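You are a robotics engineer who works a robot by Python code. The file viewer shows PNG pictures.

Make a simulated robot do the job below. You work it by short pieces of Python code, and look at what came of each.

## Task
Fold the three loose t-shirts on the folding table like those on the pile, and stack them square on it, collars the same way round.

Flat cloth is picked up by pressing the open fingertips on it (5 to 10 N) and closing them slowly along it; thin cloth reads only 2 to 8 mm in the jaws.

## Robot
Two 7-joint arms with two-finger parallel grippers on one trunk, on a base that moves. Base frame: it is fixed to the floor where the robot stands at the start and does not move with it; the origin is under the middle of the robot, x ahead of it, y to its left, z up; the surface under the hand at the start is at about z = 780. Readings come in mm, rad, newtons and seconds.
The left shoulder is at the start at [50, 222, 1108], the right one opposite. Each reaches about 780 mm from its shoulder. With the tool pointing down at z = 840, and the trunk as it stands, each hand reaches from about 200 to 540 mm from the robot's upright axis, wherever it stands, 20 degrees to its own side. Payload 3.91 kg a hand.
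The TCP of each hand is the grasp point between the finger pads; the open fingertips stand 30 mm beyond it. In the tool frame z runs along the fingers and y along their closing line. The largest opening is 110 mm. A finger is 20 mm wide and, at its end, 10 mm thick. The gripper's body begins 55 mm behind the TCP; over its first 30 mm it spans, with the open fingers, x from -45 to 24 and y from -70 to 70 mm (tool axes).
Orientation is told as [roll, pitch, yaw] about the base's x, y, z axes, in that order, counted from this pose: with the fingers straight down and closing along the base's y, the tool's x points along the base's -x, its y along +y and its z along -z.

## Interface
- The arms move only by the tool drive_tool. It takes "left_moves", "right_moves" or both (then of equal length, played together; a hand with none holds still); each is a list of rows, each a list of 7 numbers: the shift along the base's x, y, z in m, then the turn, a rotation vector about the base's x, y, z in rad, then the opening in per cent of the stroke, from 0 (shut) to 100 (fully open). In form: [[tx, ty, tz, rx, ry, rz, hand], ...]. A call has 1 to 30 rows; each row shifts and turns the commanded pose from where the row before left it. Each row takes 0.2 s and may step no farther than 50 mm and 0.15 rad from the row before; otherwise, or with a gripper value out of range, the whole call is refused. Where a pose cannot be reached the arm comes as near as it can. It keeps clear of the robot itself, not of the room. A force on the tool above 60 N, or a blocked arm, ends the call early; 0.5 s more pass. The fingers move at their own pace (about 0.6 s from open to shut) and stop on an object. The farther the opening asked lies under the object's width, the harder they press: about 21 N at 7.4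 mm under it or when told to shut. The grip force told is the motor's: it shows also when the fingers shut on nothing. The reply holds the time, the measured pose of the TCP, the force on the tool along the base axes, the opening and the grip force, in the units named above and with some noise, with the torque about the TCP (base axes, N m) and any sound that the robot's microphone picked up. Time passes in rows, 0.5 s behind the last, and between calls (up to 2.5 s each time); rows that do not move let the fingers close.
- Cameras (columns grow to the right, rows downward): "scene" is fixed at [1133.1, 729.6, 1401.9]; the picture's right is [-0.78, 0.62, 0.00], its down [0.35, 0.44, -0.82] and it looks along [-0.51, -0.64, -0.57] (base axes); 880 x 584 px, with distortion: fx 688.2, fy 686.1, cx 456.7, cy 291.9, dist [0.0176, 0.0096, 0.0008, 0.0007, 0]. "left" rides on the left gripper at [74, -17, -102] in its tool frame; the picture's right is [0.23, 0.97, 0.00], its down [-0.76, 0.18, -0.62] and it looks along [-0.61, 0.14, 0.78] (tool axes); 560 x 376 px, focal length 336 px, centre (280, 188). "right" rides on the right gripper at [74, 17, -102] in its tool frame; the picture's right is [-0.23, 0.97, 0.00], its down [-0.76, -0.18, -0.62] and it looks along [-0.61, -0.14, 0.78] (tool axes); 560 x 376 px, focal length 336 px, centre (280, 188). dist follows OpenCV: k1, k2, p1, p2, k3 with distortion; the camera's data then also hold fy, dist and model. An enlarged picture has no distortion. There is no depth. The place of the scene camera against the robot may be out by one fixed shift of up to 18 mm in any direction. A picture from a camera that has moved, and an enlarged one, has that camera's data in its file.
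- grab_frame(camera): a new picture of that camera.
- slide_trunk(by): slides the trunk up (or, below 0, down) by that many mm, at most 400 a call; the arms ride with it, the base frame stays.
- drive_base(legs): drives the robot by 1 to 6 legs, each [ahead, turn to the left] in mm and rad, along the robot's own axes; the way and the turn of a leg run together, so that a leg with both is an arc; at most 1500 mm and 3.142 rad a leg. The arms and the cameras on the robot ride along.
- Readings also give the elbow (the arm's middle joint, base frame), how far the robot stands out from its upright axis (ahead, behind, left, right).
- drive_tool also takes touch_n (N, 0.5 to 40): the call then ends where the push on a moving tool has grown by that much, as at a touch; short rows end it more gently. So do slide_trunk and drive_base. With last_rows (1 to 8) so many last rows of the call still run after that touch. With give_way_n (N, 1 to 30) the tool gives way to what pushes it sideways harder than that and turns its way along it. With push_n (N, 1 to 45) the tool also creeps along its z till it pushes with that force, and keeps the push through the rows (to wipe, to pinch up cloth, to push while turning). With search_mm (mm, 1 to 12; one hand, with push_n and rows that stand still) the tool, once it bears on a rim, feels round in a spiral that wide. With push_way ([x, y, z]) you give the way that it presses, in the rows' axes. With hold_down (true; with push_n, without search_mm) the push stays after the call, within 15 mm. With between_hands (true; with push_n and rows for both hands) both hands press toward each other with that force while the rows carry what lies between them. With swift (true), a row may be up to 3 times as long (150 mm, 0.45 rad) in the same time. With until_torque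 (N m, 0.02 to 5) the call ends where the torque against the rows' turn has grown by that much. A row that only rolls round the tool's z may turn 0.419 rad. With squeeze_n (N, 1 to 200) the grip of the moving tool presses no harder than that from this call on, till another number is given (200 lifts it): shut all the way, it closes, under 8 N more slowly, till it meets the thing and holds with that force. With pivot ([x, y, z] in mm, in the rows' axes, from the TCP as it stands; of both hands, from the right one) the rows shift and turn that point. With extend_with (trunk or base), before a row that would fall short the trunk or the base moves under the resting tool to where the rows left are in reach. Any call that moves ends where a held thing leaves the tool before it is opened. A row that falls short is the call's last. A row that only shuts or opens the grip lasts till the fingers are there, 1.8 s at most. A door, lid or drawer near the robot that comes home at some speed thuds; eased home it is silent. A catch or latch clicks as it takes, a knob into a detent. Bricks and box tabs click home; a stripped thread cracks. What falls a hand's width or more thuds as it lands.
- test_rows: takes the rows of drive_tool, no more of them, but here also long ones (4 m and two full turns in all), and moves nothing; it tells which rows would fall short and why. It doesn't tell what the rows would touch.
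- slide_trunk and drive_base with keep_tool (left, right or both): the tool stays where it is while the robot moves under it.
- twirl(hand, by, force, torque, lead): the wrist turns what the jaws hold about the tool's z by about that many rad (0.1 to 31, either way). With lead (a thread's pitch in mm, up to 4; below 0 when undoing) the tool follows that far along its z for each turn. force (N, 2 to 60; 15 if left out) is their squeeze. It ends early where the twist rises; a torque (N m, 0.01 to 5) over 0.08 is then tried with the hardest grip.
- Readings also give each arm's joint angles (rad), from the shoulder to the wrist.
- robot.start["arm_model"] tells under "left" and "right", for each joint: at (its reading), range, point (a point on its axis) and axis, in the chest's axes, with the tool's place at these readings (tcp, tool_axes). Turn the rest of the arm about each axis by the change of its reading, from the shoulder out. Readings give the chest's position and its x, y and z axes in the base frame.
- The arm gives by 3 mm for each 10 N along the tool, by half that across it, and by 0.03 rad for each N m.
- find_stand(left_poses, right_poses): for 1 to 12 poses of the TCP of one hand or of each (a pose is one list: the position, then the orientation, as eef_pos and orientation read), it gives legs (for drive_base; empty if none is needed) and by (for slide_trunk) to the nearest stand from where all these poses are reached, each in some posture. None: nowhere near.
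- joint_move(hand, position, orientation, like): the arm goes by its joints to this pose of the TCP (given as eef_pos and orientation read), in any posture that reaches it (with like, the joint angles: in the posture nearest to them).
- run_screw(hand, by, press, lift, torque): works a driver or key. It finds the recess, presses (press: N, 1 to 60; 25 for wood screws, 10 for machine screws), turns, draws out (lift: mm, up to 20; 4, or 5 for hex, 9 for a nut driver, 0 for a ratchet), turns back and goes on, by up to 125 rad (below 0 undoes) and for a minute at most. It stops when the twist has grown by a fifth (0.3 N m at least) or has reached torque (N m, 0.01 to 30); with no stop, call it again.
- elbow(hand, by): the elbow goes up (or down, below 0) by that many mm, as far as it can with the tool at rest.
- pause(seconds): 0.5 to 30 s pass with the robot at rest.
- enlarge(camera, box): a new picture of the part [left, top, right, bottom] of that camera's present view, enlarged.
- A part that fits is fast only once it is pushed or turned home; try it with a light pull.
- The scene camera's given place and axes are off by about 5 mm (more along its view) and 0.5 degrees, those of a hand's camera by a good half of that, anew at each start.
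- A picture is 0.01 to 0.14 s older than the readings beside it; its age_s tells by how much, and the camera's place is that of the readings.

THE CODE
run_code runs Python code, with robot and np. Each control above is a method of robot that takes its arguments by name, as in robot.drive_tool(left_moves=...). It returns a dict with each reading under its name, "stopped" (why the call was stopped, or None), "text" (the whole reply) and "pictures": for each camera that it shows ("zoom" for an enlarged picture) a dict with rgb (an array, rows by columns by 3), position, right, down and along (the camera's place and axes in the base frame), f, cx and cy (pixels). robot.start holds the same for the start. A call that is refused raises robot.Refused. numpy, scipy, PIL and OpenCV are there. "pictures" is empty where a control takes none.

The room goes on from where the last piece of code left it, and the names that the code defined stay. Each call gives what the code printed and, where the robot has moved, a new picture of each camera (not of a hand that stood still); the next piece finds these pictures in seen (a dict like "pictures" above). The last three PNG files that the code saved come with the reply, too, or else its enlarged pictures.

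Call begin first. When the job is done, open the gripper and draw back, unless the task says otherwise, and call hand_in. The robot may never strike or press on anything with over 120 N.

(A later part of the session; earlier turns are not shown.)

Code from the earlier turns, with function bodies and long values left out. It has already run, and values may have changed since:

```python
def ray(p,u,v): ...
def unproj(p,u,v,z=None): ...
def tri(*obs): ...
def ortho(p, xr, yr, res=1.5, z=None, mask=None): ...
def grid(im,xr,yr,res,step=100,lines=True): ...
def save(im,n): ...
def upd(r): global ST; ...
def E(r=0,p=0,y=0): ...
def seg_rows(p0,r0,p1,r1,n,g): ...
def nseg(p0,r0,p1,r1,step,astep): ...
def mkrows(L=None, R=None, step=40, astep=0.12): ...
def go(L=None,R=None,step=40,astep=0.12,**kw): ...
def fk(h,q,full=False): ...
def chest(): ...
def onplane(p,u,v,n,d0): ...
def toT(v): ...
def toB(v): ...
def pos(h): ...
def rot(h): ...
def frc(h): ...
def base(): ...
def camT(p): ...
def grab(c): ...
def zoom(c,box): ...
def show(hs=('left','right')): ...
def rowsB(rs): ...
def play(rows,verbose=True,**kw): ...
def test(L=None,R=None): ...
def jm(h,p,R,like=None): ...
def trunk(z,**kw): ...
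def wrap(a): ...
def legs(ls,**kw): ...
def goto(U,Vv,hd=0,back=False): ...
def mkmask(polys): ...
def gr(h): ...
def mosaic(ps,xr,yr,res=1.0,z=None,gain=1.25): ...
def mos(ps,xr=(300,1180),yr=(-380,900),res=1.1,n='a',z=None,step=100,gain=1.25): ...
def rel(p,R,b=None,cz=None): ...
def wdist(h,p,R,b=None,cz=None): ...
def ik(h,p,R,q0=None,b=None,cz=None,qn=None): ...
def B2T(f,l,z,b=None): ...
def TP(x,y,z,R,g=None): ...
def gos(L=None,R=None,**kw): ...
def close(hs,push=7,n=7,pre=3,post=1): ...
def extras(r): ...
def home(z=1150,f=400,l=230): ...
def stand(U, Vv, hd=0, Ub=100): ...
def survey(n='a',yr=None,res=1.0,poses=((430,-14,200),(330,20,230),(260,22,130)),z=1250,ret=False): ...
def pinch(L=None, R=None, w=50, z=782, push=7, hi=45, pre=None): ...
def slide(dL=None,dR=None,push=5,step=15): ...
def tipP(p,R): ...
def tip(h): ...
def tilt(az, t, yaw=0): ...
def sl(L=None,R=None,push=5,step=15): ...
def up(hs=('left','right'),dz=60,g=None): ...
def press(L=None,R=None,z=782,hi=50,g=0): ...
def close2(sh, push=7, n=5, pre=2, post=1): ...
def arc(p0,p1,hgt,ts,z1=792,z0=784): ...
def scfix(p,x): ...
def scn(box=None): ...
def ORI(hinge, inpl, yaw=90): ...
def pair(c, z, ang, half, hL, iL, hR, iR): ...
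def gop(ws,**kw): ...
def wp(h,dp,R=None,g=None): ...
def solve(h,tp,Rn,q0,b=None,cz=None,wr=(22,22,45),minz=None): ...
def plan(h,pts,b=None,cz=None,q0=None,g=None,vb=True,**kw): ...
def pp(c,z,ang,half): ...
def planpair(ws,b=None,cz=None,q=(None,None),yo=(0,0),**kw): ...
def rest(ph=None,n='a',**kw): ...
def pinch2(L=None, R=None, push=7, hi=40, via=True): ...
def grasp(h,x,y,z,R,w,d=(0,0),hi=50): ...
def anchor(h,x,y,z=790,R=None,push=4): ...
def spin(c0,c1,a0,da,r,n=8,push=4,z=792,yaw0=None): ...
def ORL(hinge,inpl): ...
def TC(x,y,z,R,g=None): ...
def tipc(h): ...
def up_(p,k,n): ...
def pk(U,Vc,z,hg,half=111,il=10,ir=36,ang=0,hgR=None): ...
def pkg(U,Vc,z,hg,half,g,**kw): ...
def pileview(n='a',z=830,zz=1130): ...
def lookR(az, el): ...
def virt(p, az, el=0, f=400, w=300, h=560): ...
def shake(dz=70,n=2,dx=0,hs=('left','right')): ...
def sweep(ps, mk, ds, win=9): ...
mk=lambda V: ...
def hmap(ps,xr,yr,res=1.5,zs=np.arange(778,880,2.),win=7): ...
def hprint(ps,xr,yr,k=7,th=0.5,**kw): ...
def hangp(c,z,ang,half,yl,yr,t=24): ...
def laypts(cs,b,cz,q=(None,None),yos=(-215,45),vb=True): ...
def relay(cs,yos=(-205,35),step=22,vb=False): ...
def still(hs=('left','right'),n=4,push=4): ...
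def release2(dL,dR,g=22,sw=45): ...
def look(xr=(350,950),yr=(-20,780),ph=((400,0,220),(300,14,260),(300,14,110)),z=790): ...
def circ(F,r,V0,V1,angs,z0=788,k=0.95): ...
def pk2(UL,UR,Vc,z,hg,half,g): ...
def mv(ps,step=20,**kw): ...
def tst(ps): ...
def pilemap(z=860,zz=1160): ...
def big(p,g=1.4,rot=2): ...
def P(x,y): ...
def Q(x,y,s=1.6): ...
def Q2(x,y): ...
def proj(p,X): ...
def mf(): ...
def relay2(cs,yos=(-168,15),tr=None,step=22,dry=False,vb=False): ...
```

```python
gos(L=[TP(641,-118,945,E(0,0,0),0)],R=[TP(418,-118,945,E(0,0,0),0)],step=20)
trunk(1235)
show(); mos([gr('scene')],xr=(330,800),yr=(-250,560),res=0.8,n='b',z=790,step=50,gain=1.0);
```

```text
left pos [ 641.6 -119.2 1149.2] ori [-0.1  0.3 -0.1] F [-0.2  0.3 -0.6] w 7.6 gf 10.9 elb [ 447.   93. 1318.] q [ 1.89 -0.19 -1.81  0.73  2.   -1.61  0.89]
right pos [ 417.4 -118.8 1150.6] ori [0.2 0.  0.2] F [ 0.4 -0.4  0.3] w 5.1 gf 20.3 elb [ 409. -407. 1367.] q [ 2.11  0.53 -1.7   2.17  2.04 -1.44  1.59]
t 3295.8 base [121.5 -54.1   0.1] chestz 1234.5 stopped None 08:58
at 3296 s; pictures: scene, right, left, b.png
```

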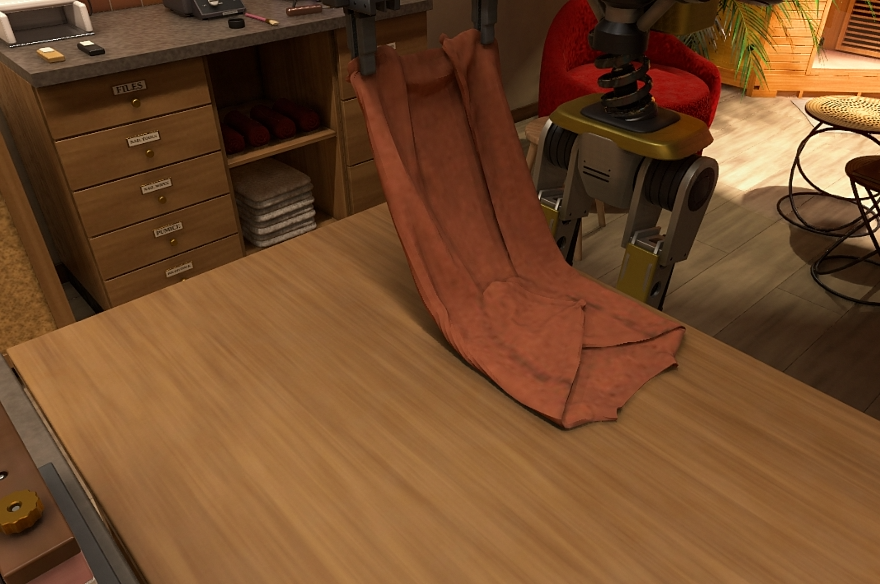

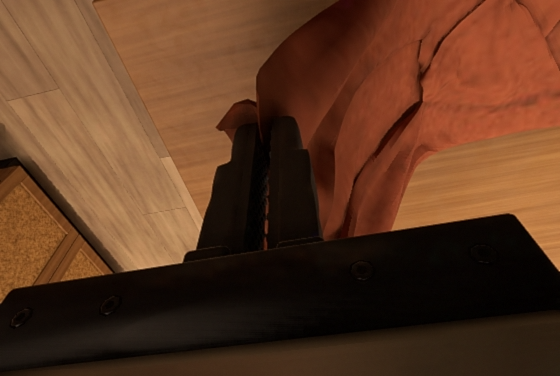

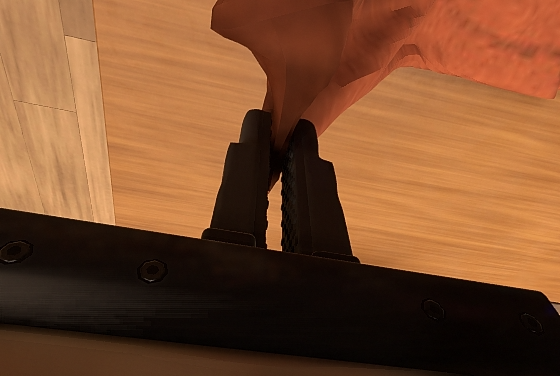

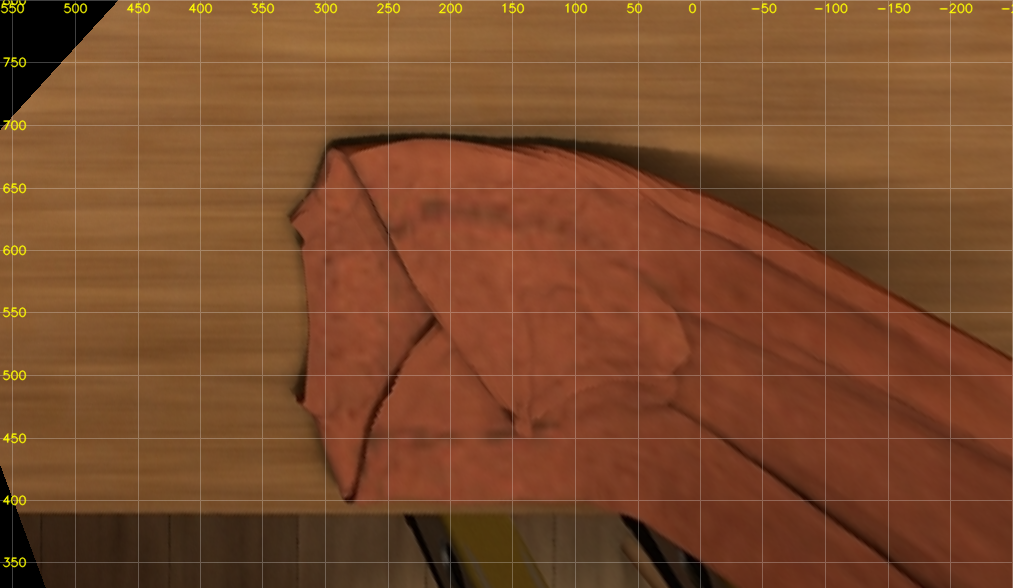

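```python
L=[TP(641,-205,1120,tilt(-45,10,0),0)]; R=[TP(418,-205,1120,tilt(-90,7,0),0)]
gos(L=L,R=R,step=15)
show(); mos([gr('scene')],xr=(330,800),yr=(-250,560),res=0.8,n='b',z=790,step=50,gain=1.0);
```

```text
left pos [ 635.4 -201.9 1153.1] ori [-6.9 -7.   0.2] F [-0.7  0.4  0.5] w 7.0 gf 11.0 elb [ 432.   46. 1313.] q [ 1.87 -0.37 -1.75  0.6   1.93 -1.48  0.95]
right pos [ 417.8 -203.  1150.9] ori [-7.1 -0.1 -0. ] F [ 0.2 -0.4 -0.9] w 5.1 gf 21.0 elb [ 372. -464. 1356.] q [ 2.14  0.75 -1.74  2.27  2.02 -1.61  1.48]
t 3298.6 base [121.5 -54.1   0.2] chestz 1234.6 stopped None 08:59
at 3299 s; pictures: scene, right, left, b.png
```

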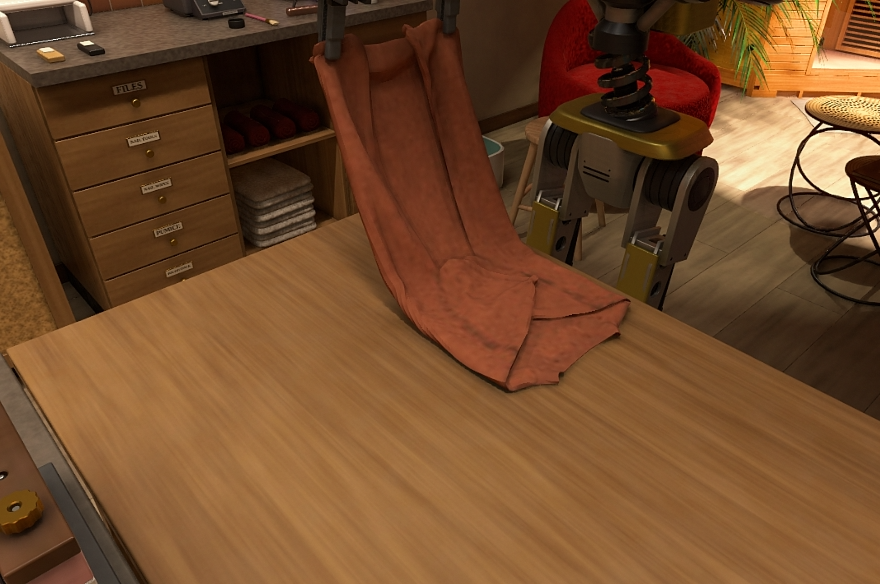

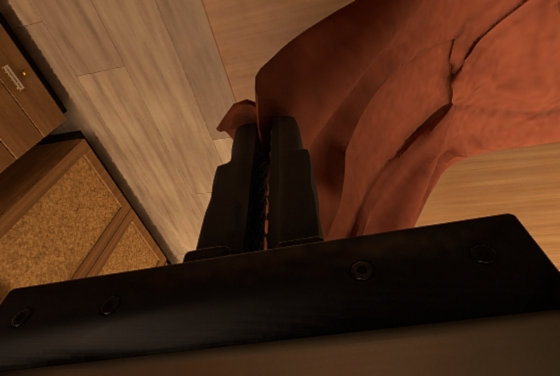

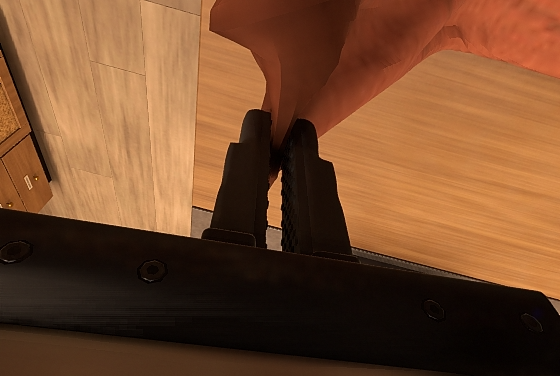

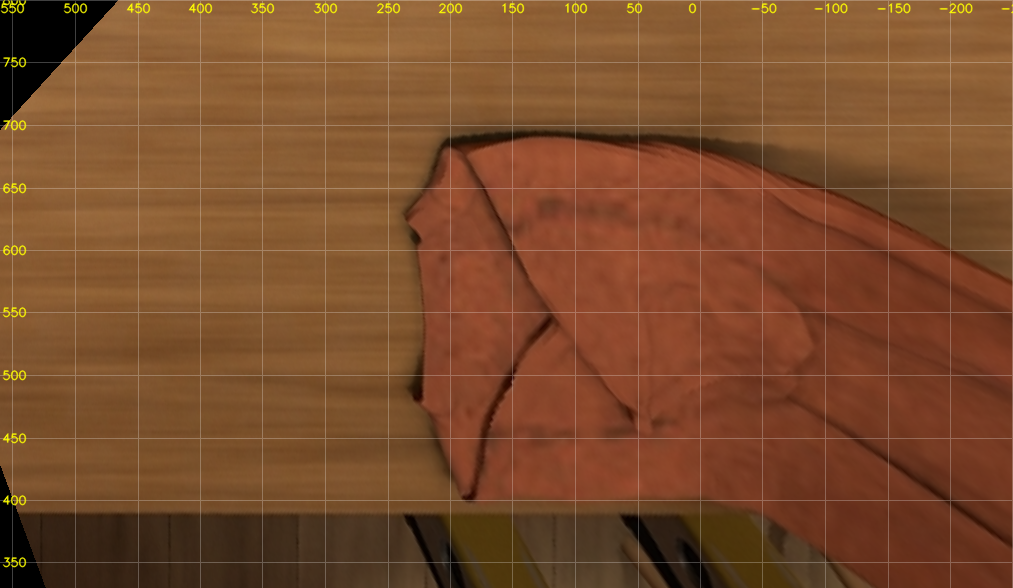

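```python
gos(L=[TP(644,-160,1090,E(0,0,0),0),TP(645,-125,1040,E(0,0,0),0)],R=[TP(421,-160,1090,E(0,0,0),0),TP(422,-125,1040,E(0,0,0),0)],step=20)
trunk(1120,keep_tool='both')
P=[(-95,1022,0),(-35,1005,0),(30,962,3),(82,903,7),(116,848,10)]
gos(L=[TP(645,v,z,tilt(90,t,0),0) for v,z,t in P],R=[TP(422,v,z,tilt(90,t,0),0) for v,z,t in P],step=22)
show(); mos([gr('scene')],xr=(330,800),yr=(-250,400),res=0.8,n='b',z=795,step=50,gain=1.0);
```

```text
left pos [645.1 111.7 874.7] ori [10.4  0.3 -0.1] F [-0.3  0.  -0.1] w 7.0 gf 10.7 elb [ 452.  266. 1157.] q [ 1.72  0.39 -2.04  1.32  1.7  -1.36  0.87]
right pos [421.4 109.6 877. ] ori [ 9.9  0.1 -0. ] F [0.2 0.3 0.2] w 5.1 gf 21.2 elb [ 458. -191. 1168.] q [ 1.75 -0.22 -1.91  1.61  1.71 -1.02  1.78]
t 3306.8 base [121.4 -54.1   0.1] chestz 1122.2 stopped None 09:01
at 3307 s; pictures: scene, right, left, b.png
```

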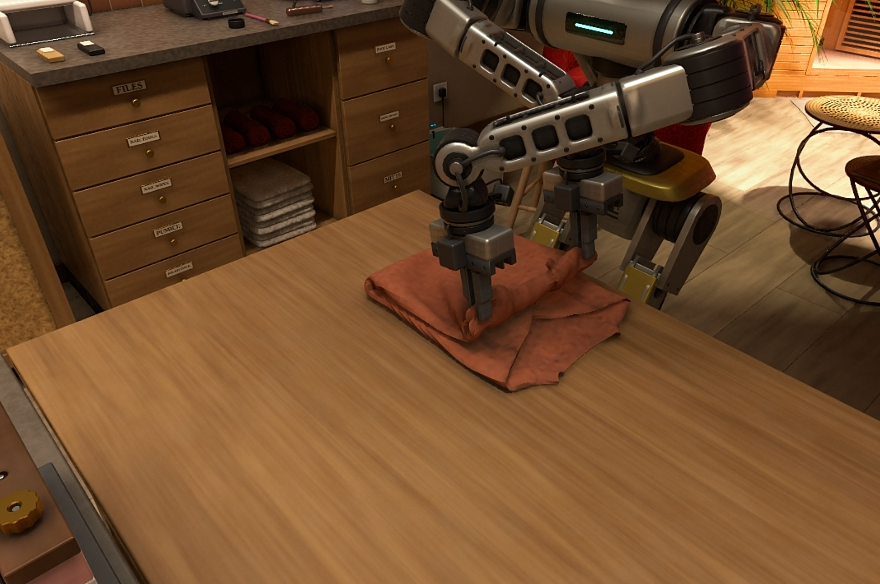

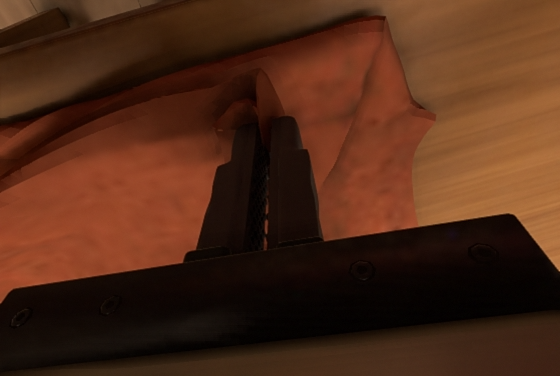

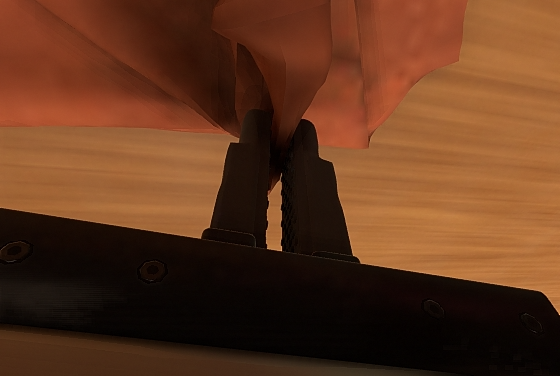

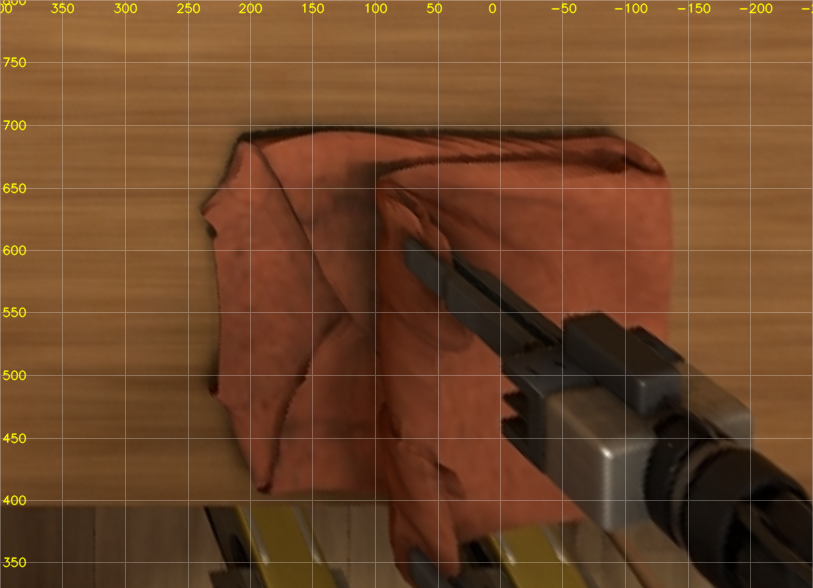

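```python
trunk(1070,keep_tool='both')
gos(L=[TP(646,130,810,tilt(90,14,0),0)],R=[TP(422,130,810,tilt(90,14,0),0)],step=15)
L=[TP(646,136,810,tilt(90,16,0),24),TP(646,185,812,tilt(90,30,0),30),TP(646,195,830,tilt(90,32,0),30),TP(646,180,880,tilt(90,28,0),30)]
R=[TP(422,136,810,tilt(90,16,0),24),TP(422,185,812,tilt(90,30,0),30),TP(422,195,830,tilt(90,32,0),30),TP(422,180,880,tilt(90,28,0),30)]
if test(L=L,R=R): gos(L=L,R=R,step=14)
save(scn([350,220,650,420])['rgb'],'a')
```

```text
test: every row is in reach
at 3312 s; pictures: scene, right, left, a.png
```

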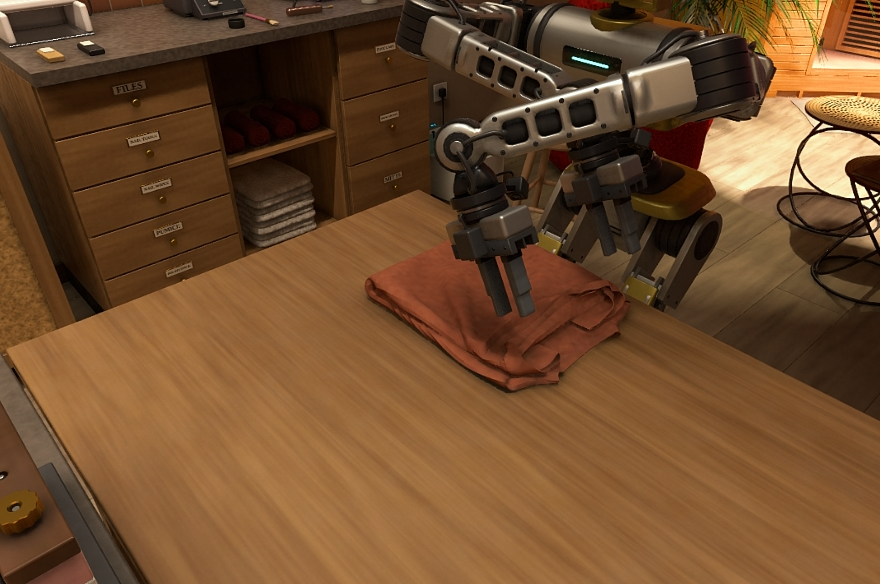

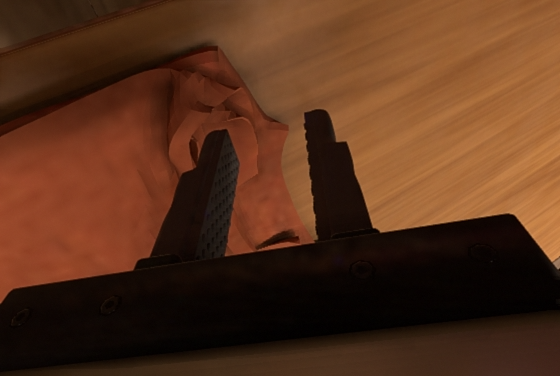

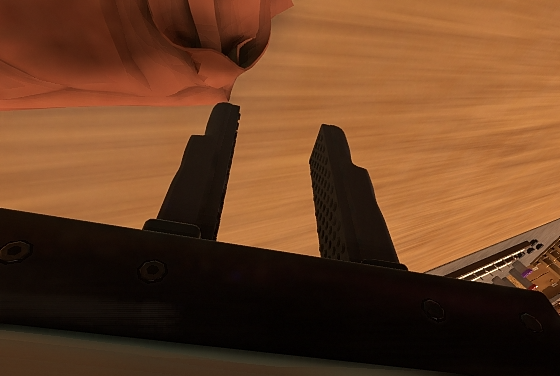

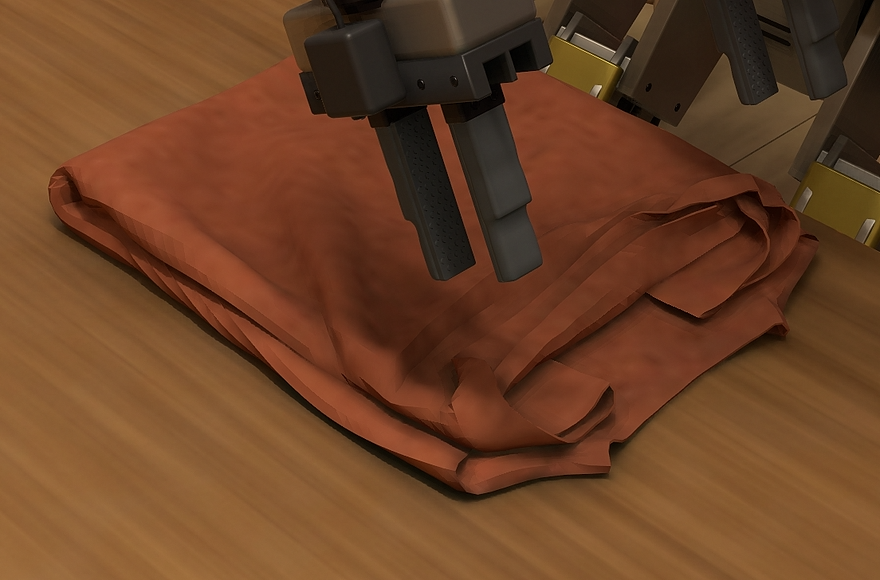

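```python
gos(L=[TP(646,200,980,E(0,0,0),60)],R=[TP(430,0,980,E(0,0,0),60)])
trunk(1200); home(1200,f=380)
stand(110,60,0)
ps=look(xr=(340,750),yr=(-200,320),ph=((400,0,220),(330,14,200),(300,18,110)),z=800)
save(scn([440,270,650,410])['rgb'],'b')
```

```text
base [114.   57.7   0.8]
at 3337 s; pictures: scene, right, left, a.png, b.png
```

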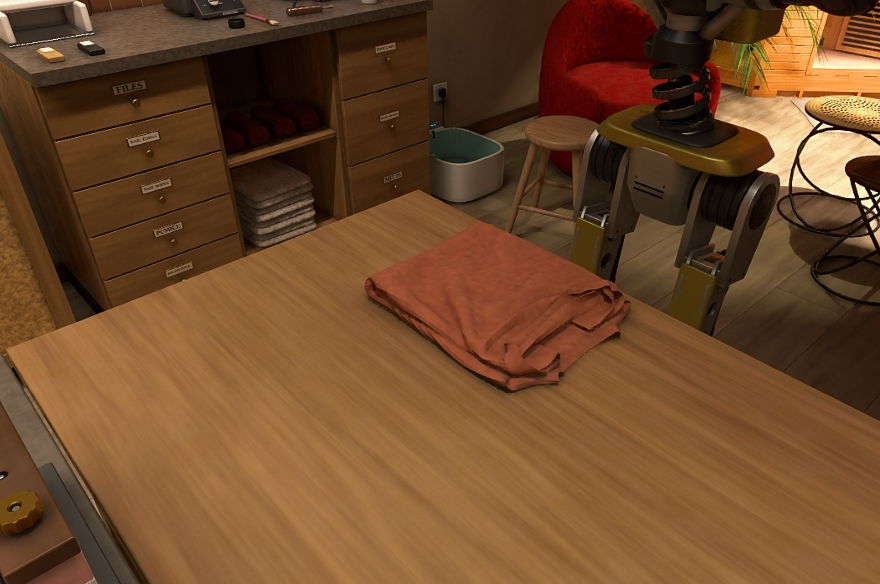

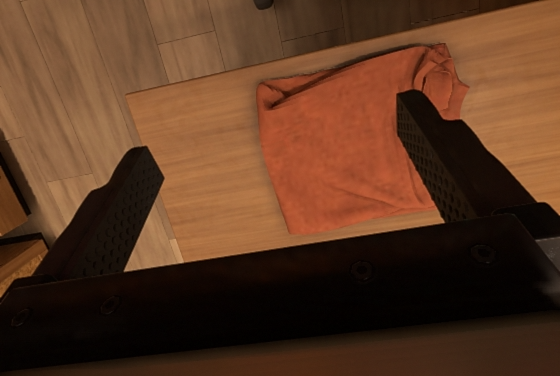

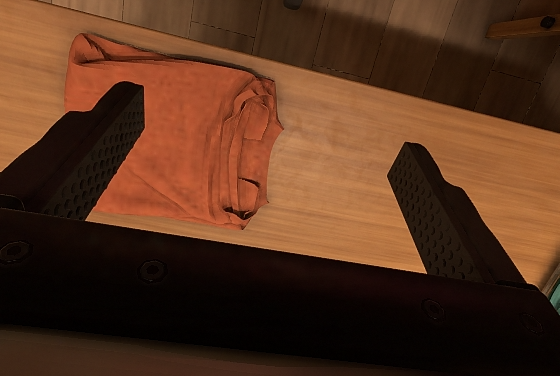

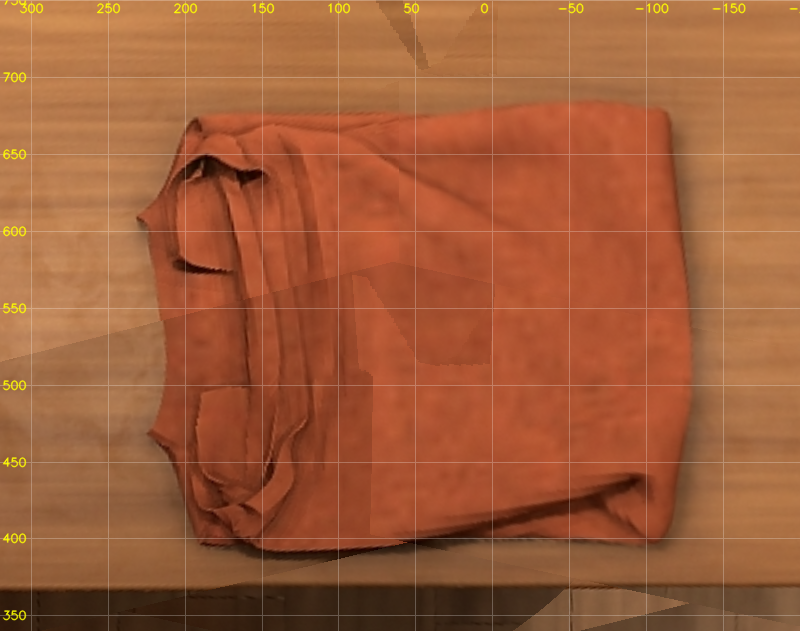

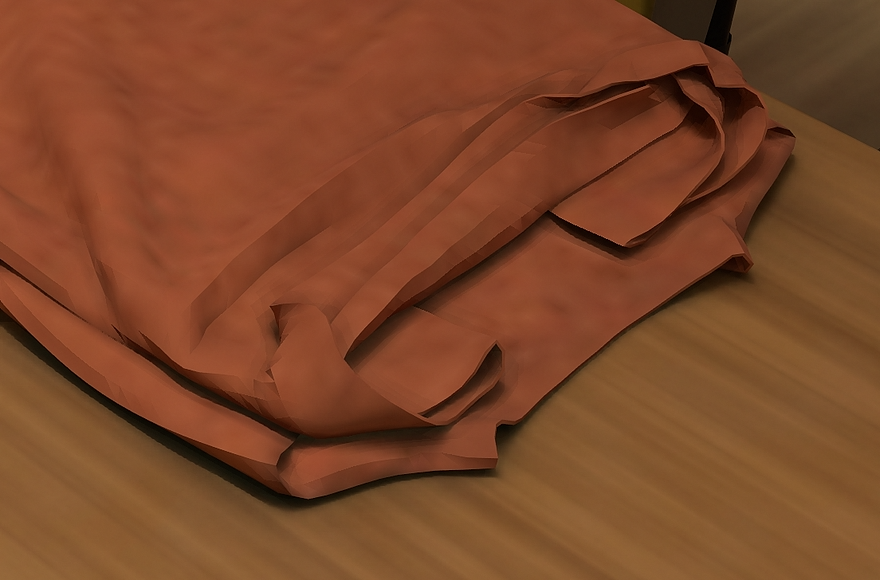

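```python
trunk(1060)
RA=tilt(90,22,90); RB=tilt(-90,22,-90)
gos(R=[TP(520,-120,950,tilt(90,10,45),100),TP(540,-88,860,RA,100)],L=[TP(520,200,950,tilt(-90,10,-45),54),TP(540,70,860,RB,54)])
gos(R=[TP(540,-88,800,RA,100)],step=20); still(('right',),n=5,push=10); print(tip('right').round(1),frc('right').round(1))
gos(L=[TP(540,70,800,RB,54)],step=20); still(('left',),n=5,push=2.5); print(tip('left').round(1),frc('left').round(1))
sl(L=[(540,190)],push=2.5,step=10)
gos(L=[wp('left',[0,8,12]),wp('left',[0,15,70])],step=15)
save(scn([440,270,650,410])['rgb'],'b')
```

```text
[540.2 -89.3 787. ] [0.  0.  6.9]
[539.1  69.7 795.5] [0.2 0.1 0.7]
  left tip [541.  189.7 786. ] F [-0.1 -0.5  0.8]
at 3352 s; pictures: scene, right, left, b.png
```

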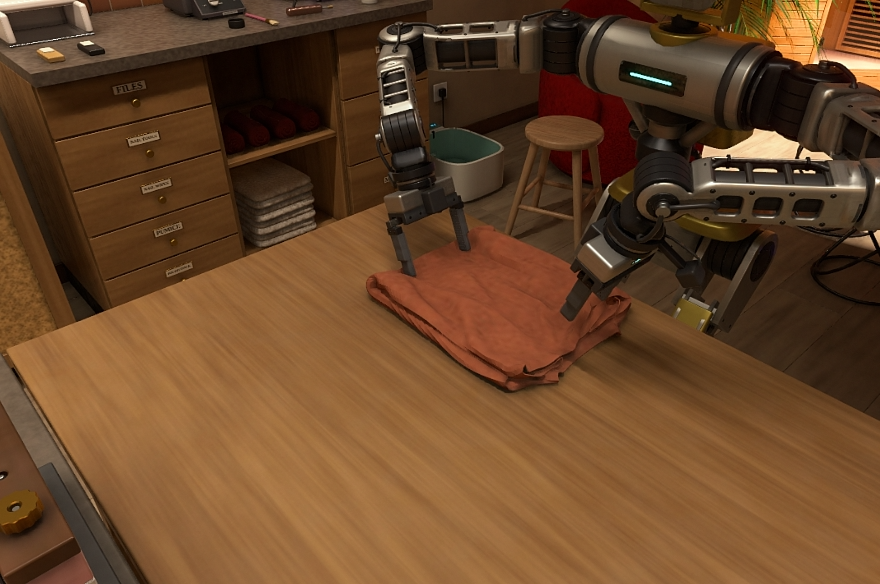

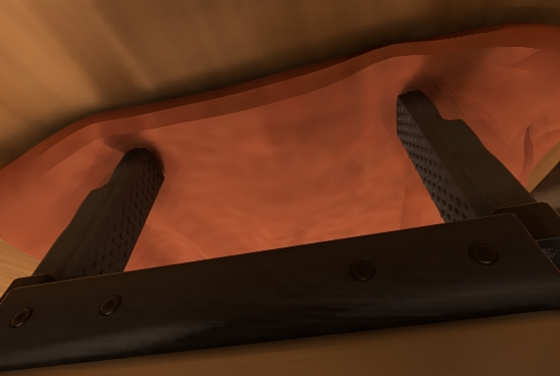

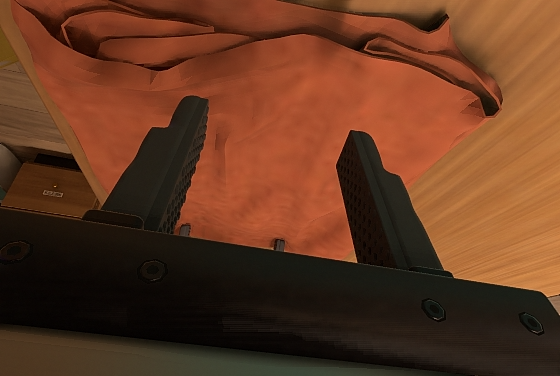

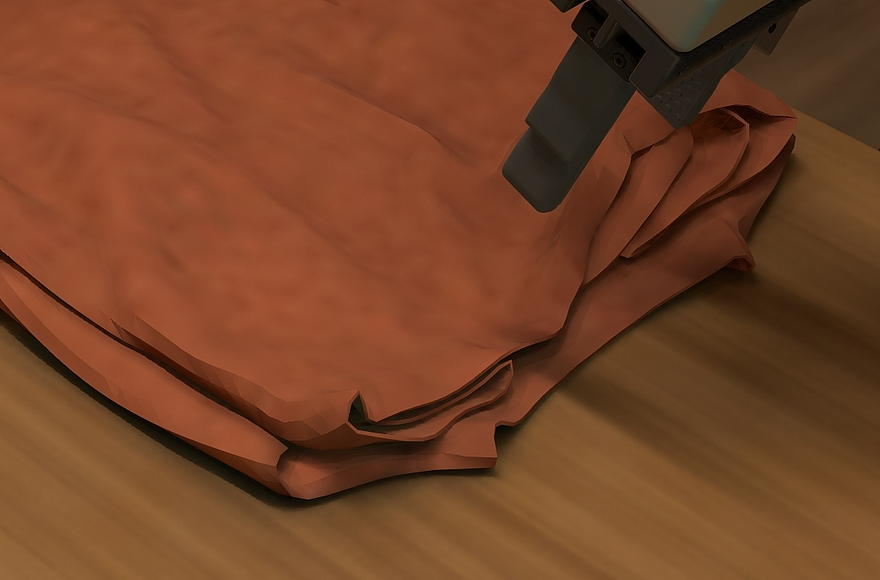

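```python
for U,z0 in ((452,796),(618,797)):
    gos(L=[TP(U,85,850,RB,54)]); gos(L=[TP(U,85,z0,RB,54)],step=20)
    still(('left',),n=3,push=2.5)
    sl(L=[(U,185)],push=2.5,step=10)
    gos(L=[wp('left',[0,8,12]),wp('left',[0,15,70])],step=15)
up(('right',),80)
ps=look(xr=(340,750),yr=(-200,320),ph=((400,0,220),(330,14,200),(300,18,110)),z=800)
save(scn([350,210,650,410])['rgb'],'b')
```

```text
left tip [452.7 184.2 789.6] F [ 0.5 -1.4  1.1]
  left tip [619.1 186.1 789.7] F [ 0.7 -0.2  0.9]
at 3377 s; pictures: scene, right, left, a.png, b.png
```

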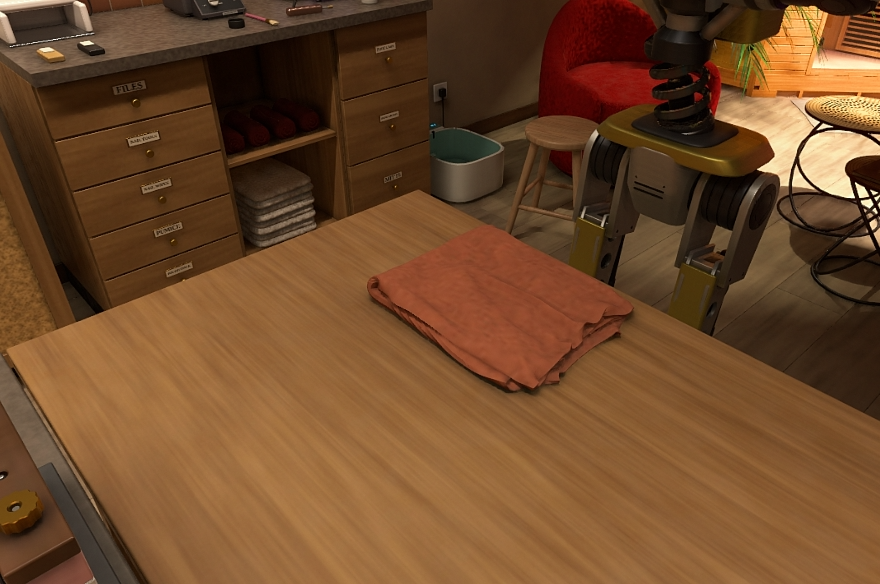

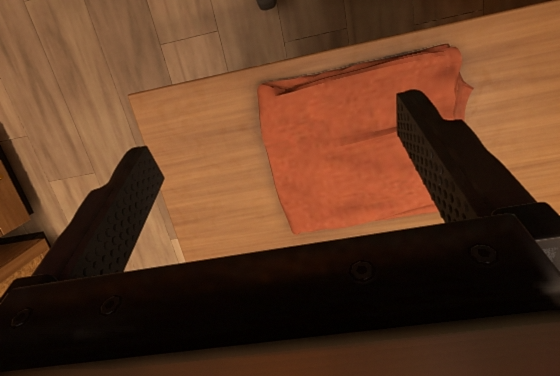

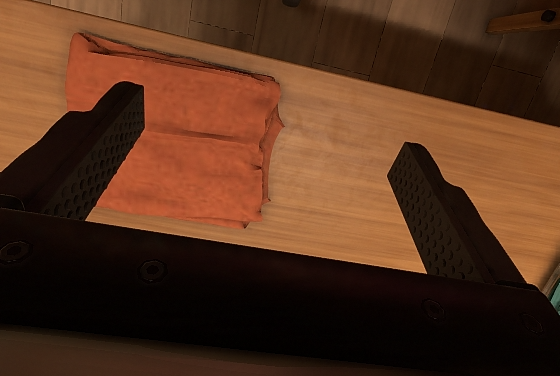

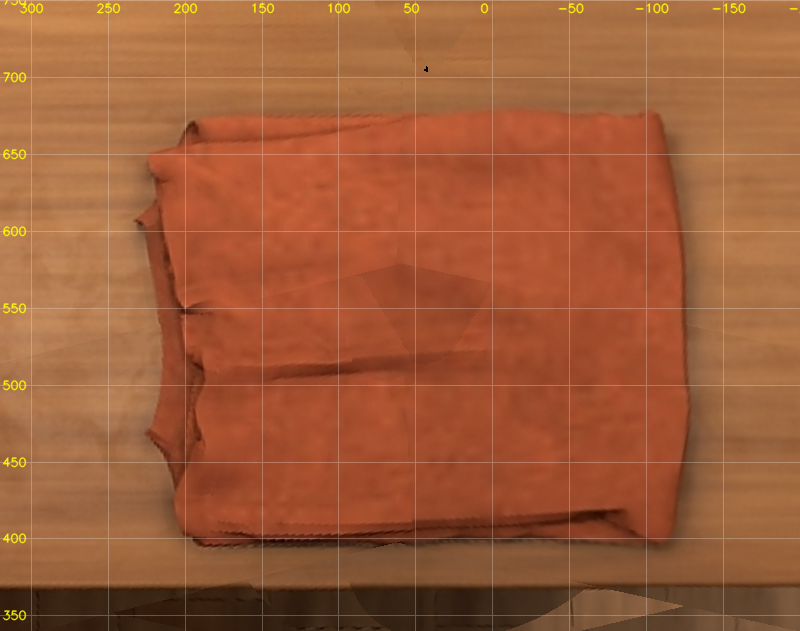

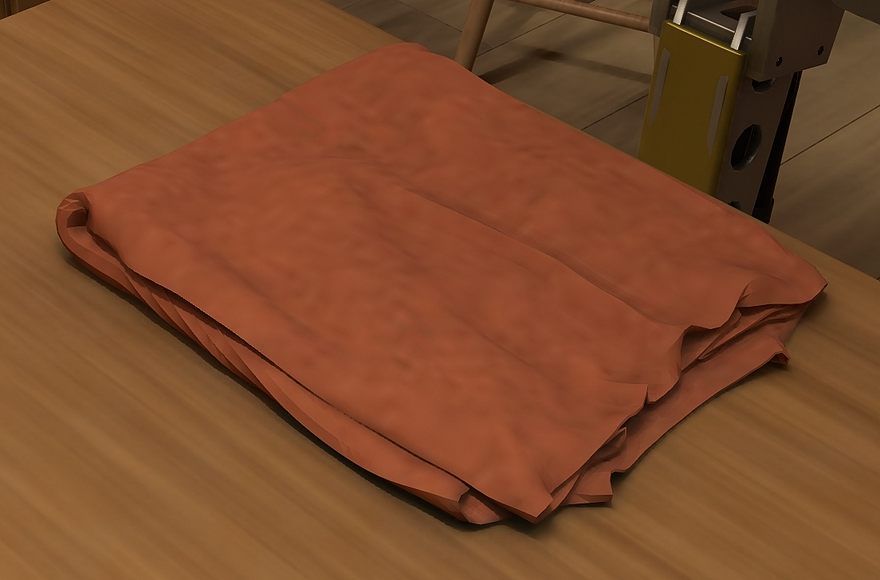

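```python
trunk(1060)
gos(L=[TP(515,160,920,E(0,0,-45),40),TP(515,140,850,E(0,0,-90),40)])
gos(L=[TP(515,140,796,E(0,0,-90),40)],step=20); still(('left',),n=4,push=3)
play({'left':[[0.002,0,0,0,0,0,float(g)] for g in np.linspace(43,58,5)]},push_n=3,push_way=[0,0,-1]); print(tip('left').round(1),frc('left').round(1))
up(('left',),90)
save(scn([350,210,650,410])['rgb'],'b')
c0=np.array([537,48.]); c1=np.array([590,55.]); a0=42.5; da=95; r=115
def PS(t,s,c): 
    a=np.radians(a0+da*t); p=c+s*r*np.array([np.cos(a),np.sin(a)]); return (p[0],p[1],E(0,0,-da/2+da*t))
Lw=[TP(*PS(0,1,c0)[:2],850,PS(0,1,c0)[2],0),TP(*PS(0,1,c0)[:2],790,PS(0,1,c0)[2],0)]+[TP(*PS(t,1,c1)[:2],790,PS(t,1,c1)[2],0) for t in np.linspace(0,1,9)]
Rw=[TP(*PS(0,-1,c0)[:2],850,PS(0,-1,c0)[2],0),TP(*PS(0,-1,c0)[:2],790,PS(0,-1,c0)[2],0)]+[TP(*PS(t,-1,c1)[:2],790,PS(t,-1,c1)[2],0) for t in np.linspace(0,1,9)]
test(L=Lw,R=Rw)
```

```text
[524.4 139.  788.4] [-0.9 -0.4  2.3]
  test: every row is in reach
at 3389 s; pictures: scene, right, left, b.png
```

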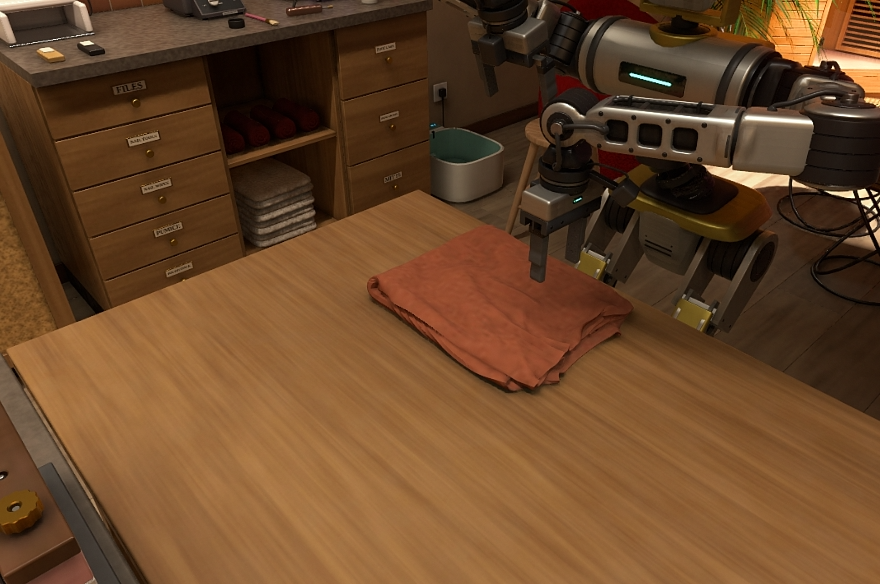

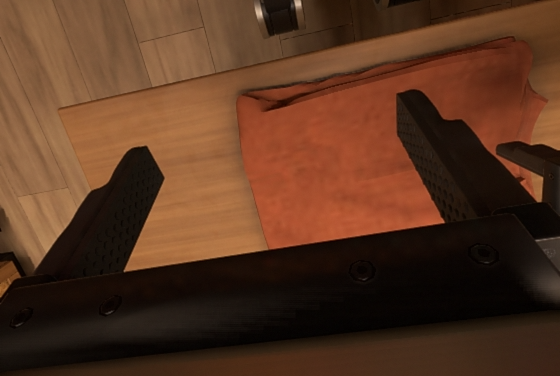

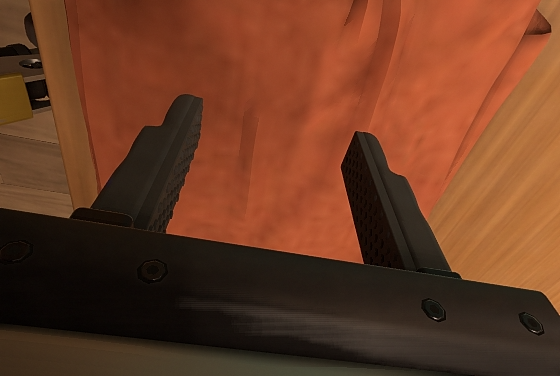

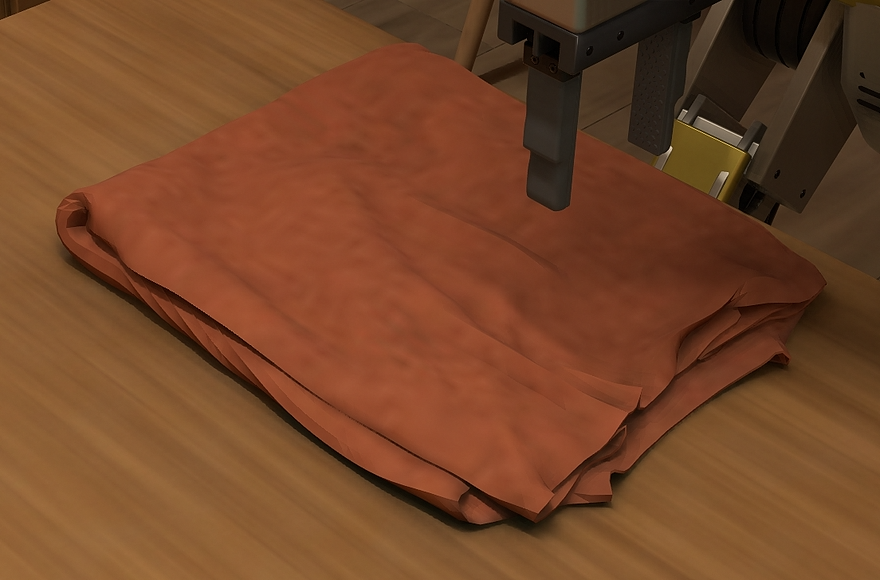

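```python
gos(L=[TP(*PS(0,1,c0)[:2],890,PS(0,1,c0)[2],0)],R=[TP(*PS(0,-1,c0)[:2],890,PS(0,-1,c0)[2],0)])
press(L=(*PS(0,1,c0),796),R=(*PS(0,-1,c0),796))
still(n=4,push=4); print(tip('left').round(1),tip('right').round(1))
cs=[c0+(c1-c0)*0.6]+[c0+(c1-c0)*min(1,0.6+t*1.6) for t in np.linspace(0,1,9)[1:]]
ts=np.linspace(0,1,9)
cs[-1]=c1+[-20,0]; cs[-2]=c1+[-8,0]
W={k:[TP(*PS(t,s,c)[:2],tip(h)[2],PS(t,s,c)[2],0) for t,c in zip(ts,cs)] for k,h,s in(('L','left',1),('R','right',-1))}
gos(**W,step=22,astep=0.1,push_n=4,push_way=[0,0,-1]); show()
up(dz=70)
ps=look(xr=(340,800),yr=(-170,280),ph=((400,0,220),(330,14,200),(300,18,110)),z=800)
```

```text
[622.7 126.6 792.3] [450.3 -30.5 797.3]
left pos [485.9 134.  818.1] ori [-0.3 -0.5 48. ] F [0.6 0.7 4.1] w 0.1 gf 15.2 elb [ 434.  410. 1072.] q [ 1.61  0.5  -1.81  1.96  1.52 -1.35  2.28]
right pos [656.4 -23.9 820.6] ori [ 0.4 -0.4 47.8] F [-0.8 -0.6  3.6] w 0.0 gf 15.7 elb [ 454. -221. 1079.] q [ 1.64  0.28 -1.9   1.16  1.77 -1.31  0.02]
t 3399.7 base [114.   57.7   0.8] chestz 1064.4 stopped None 09:14
at 3408 s; pictures: scene, right, left, a.png
```

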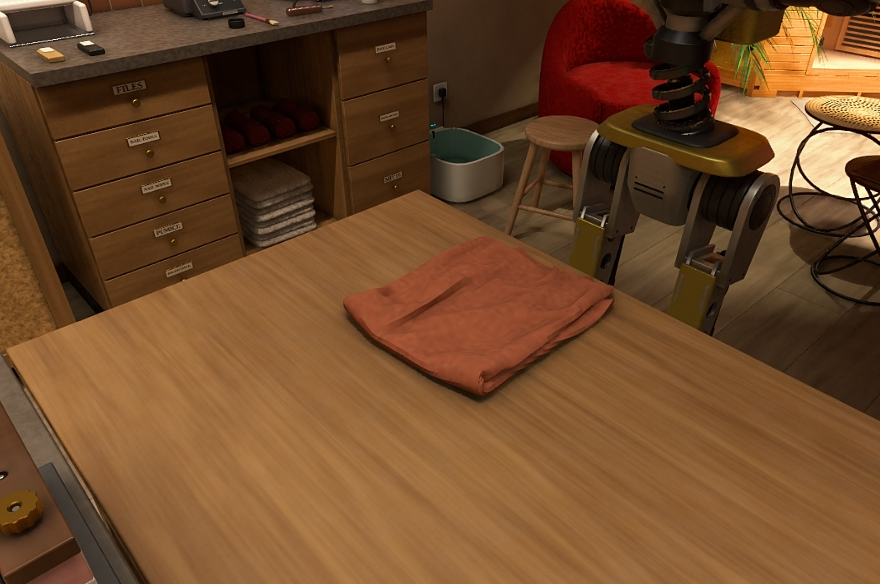

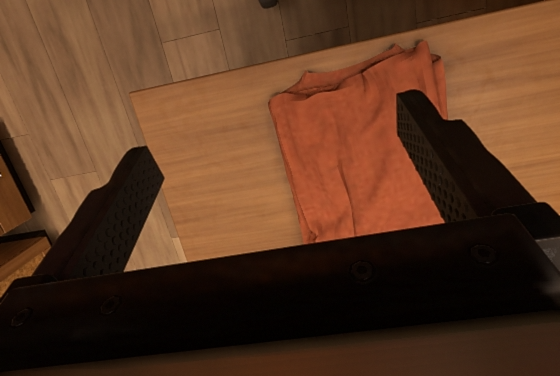

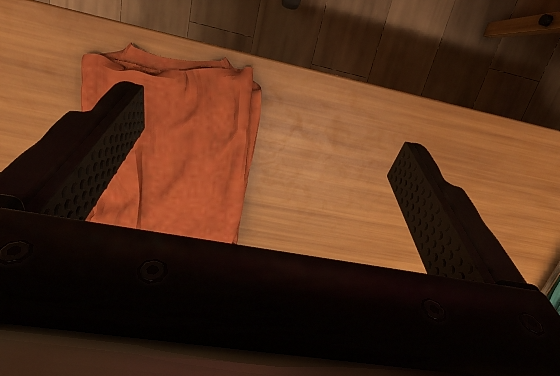

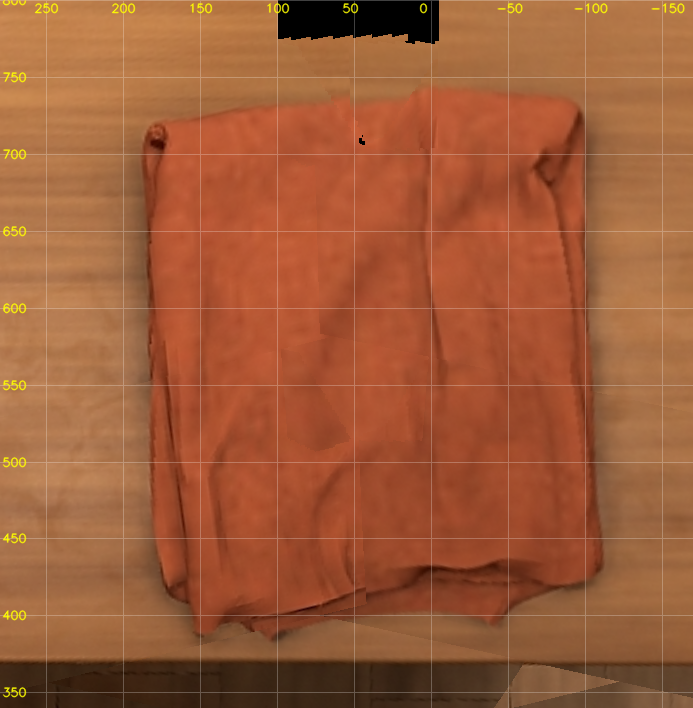

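```python
legs([[-50,0]]); trunk(1060)
gos(L=[TP(480,124,900,E(0,0,0),30)],R=[TP(486,-52,900,E(0,0,0),30)])
press(L=(480,124,E(0,0,0),796),R=(486,-52,E(0,0,0),796),g=30)
still(n=5,push=8); print(tip('left').round(1),tip('right').round(1))
sl(L=[(385,124)],R=[(382,-52)],push=8,step=12)
up(dz=70)
ps=look(xr=(260,720),yr=(-170,280),ph=((380,0,220),(330,14,200),(300,18,110)),z=795)
```

```text
[477.8 123.5 788.8] [486.3 -52.7 788.3]
  left tip [386.9 122.6 789.4] F [ 2.4 -0.9  7.7]
  right tip [383.7 -51.  789.8] F [2.1 0.  8.7]
at 3428 s; pictures: scene, right, left, a.png
```

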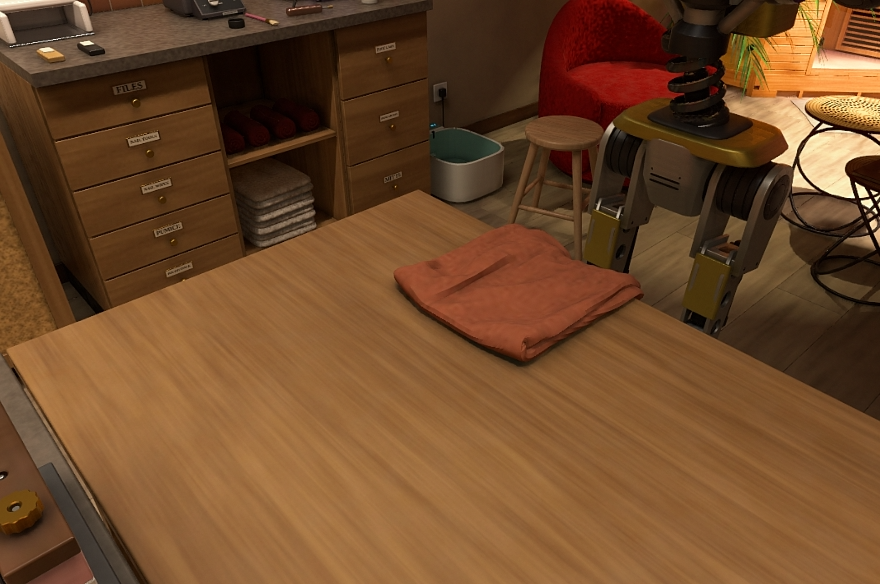

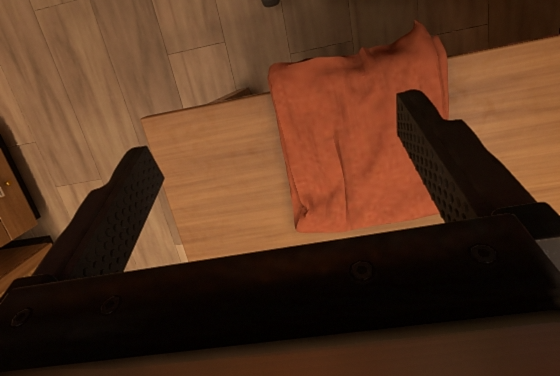

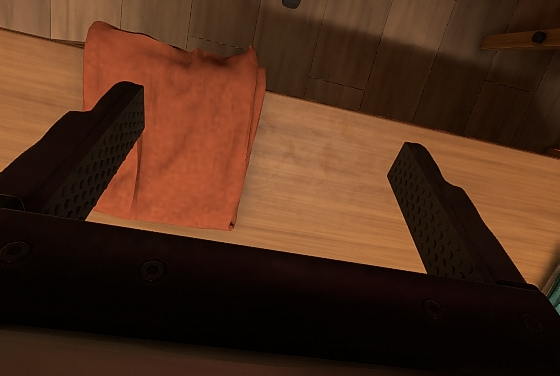

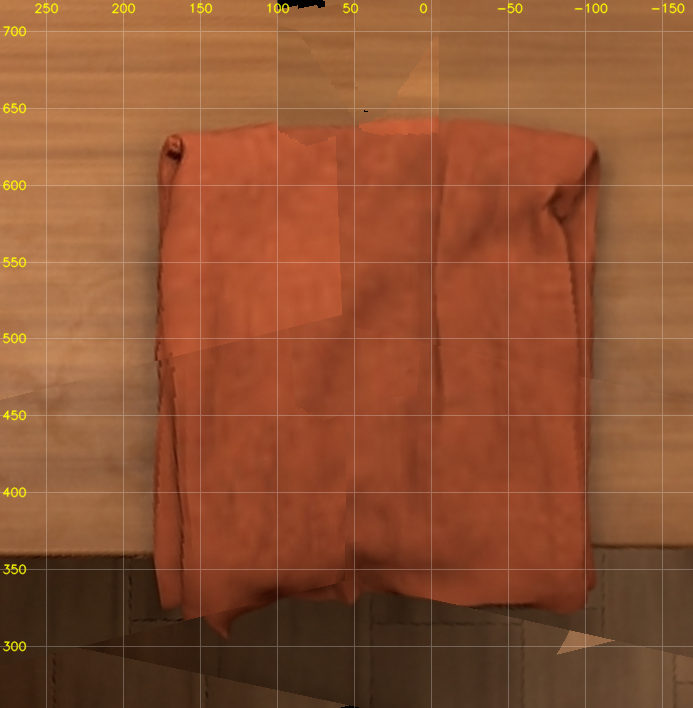

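```python
Vc=35; HW=105
home(1200,f=380)
goto(-236,Vc,0,back=True); print(base())
trunk(1030)
ps_=[pkg(190,Vc,950,25,150,100),pkg(230,Vc,860,60,120,100),pkg(270,Vc,776,88,HW,100)]
if tst(ps_): mv(ps_,step=35)
show(); save(np.hstack([big(gr('left'),1.5),big(gr('right'),1.5)]),'a'); save(scn([470,180,710,340])['rgb'],'b')
```

```text
[-238.25   32.25    0.23]
  test: every row is in reach
left pos [242.2 132.4 775.8] ori [ 87.9   0.2 -80. ] F [ 0.  -0.7 -0.3] w 110.0 gf 0.1 elb [102. 314. 968.] q [ 1.41  0.24 -2.33  1.88 -0.14 -1.91  0.74]
right pos [245.1 -87.4 777. ] ori [-88.5  -1.4 125.5] F [ 0.3  0.2 -0.2] w 109.9 gf 0.1 elb [ -83. -416.  868.] q [ 0.53  0.93 -1.18  1.91 -1.31 -0.39  0.66]
t 3443.0 base [-238.2   32.4    0.2] chestz 1030.2 stopped None 09:18
at 3443 s; pictures: scene, right, left, a.png, b.png
```

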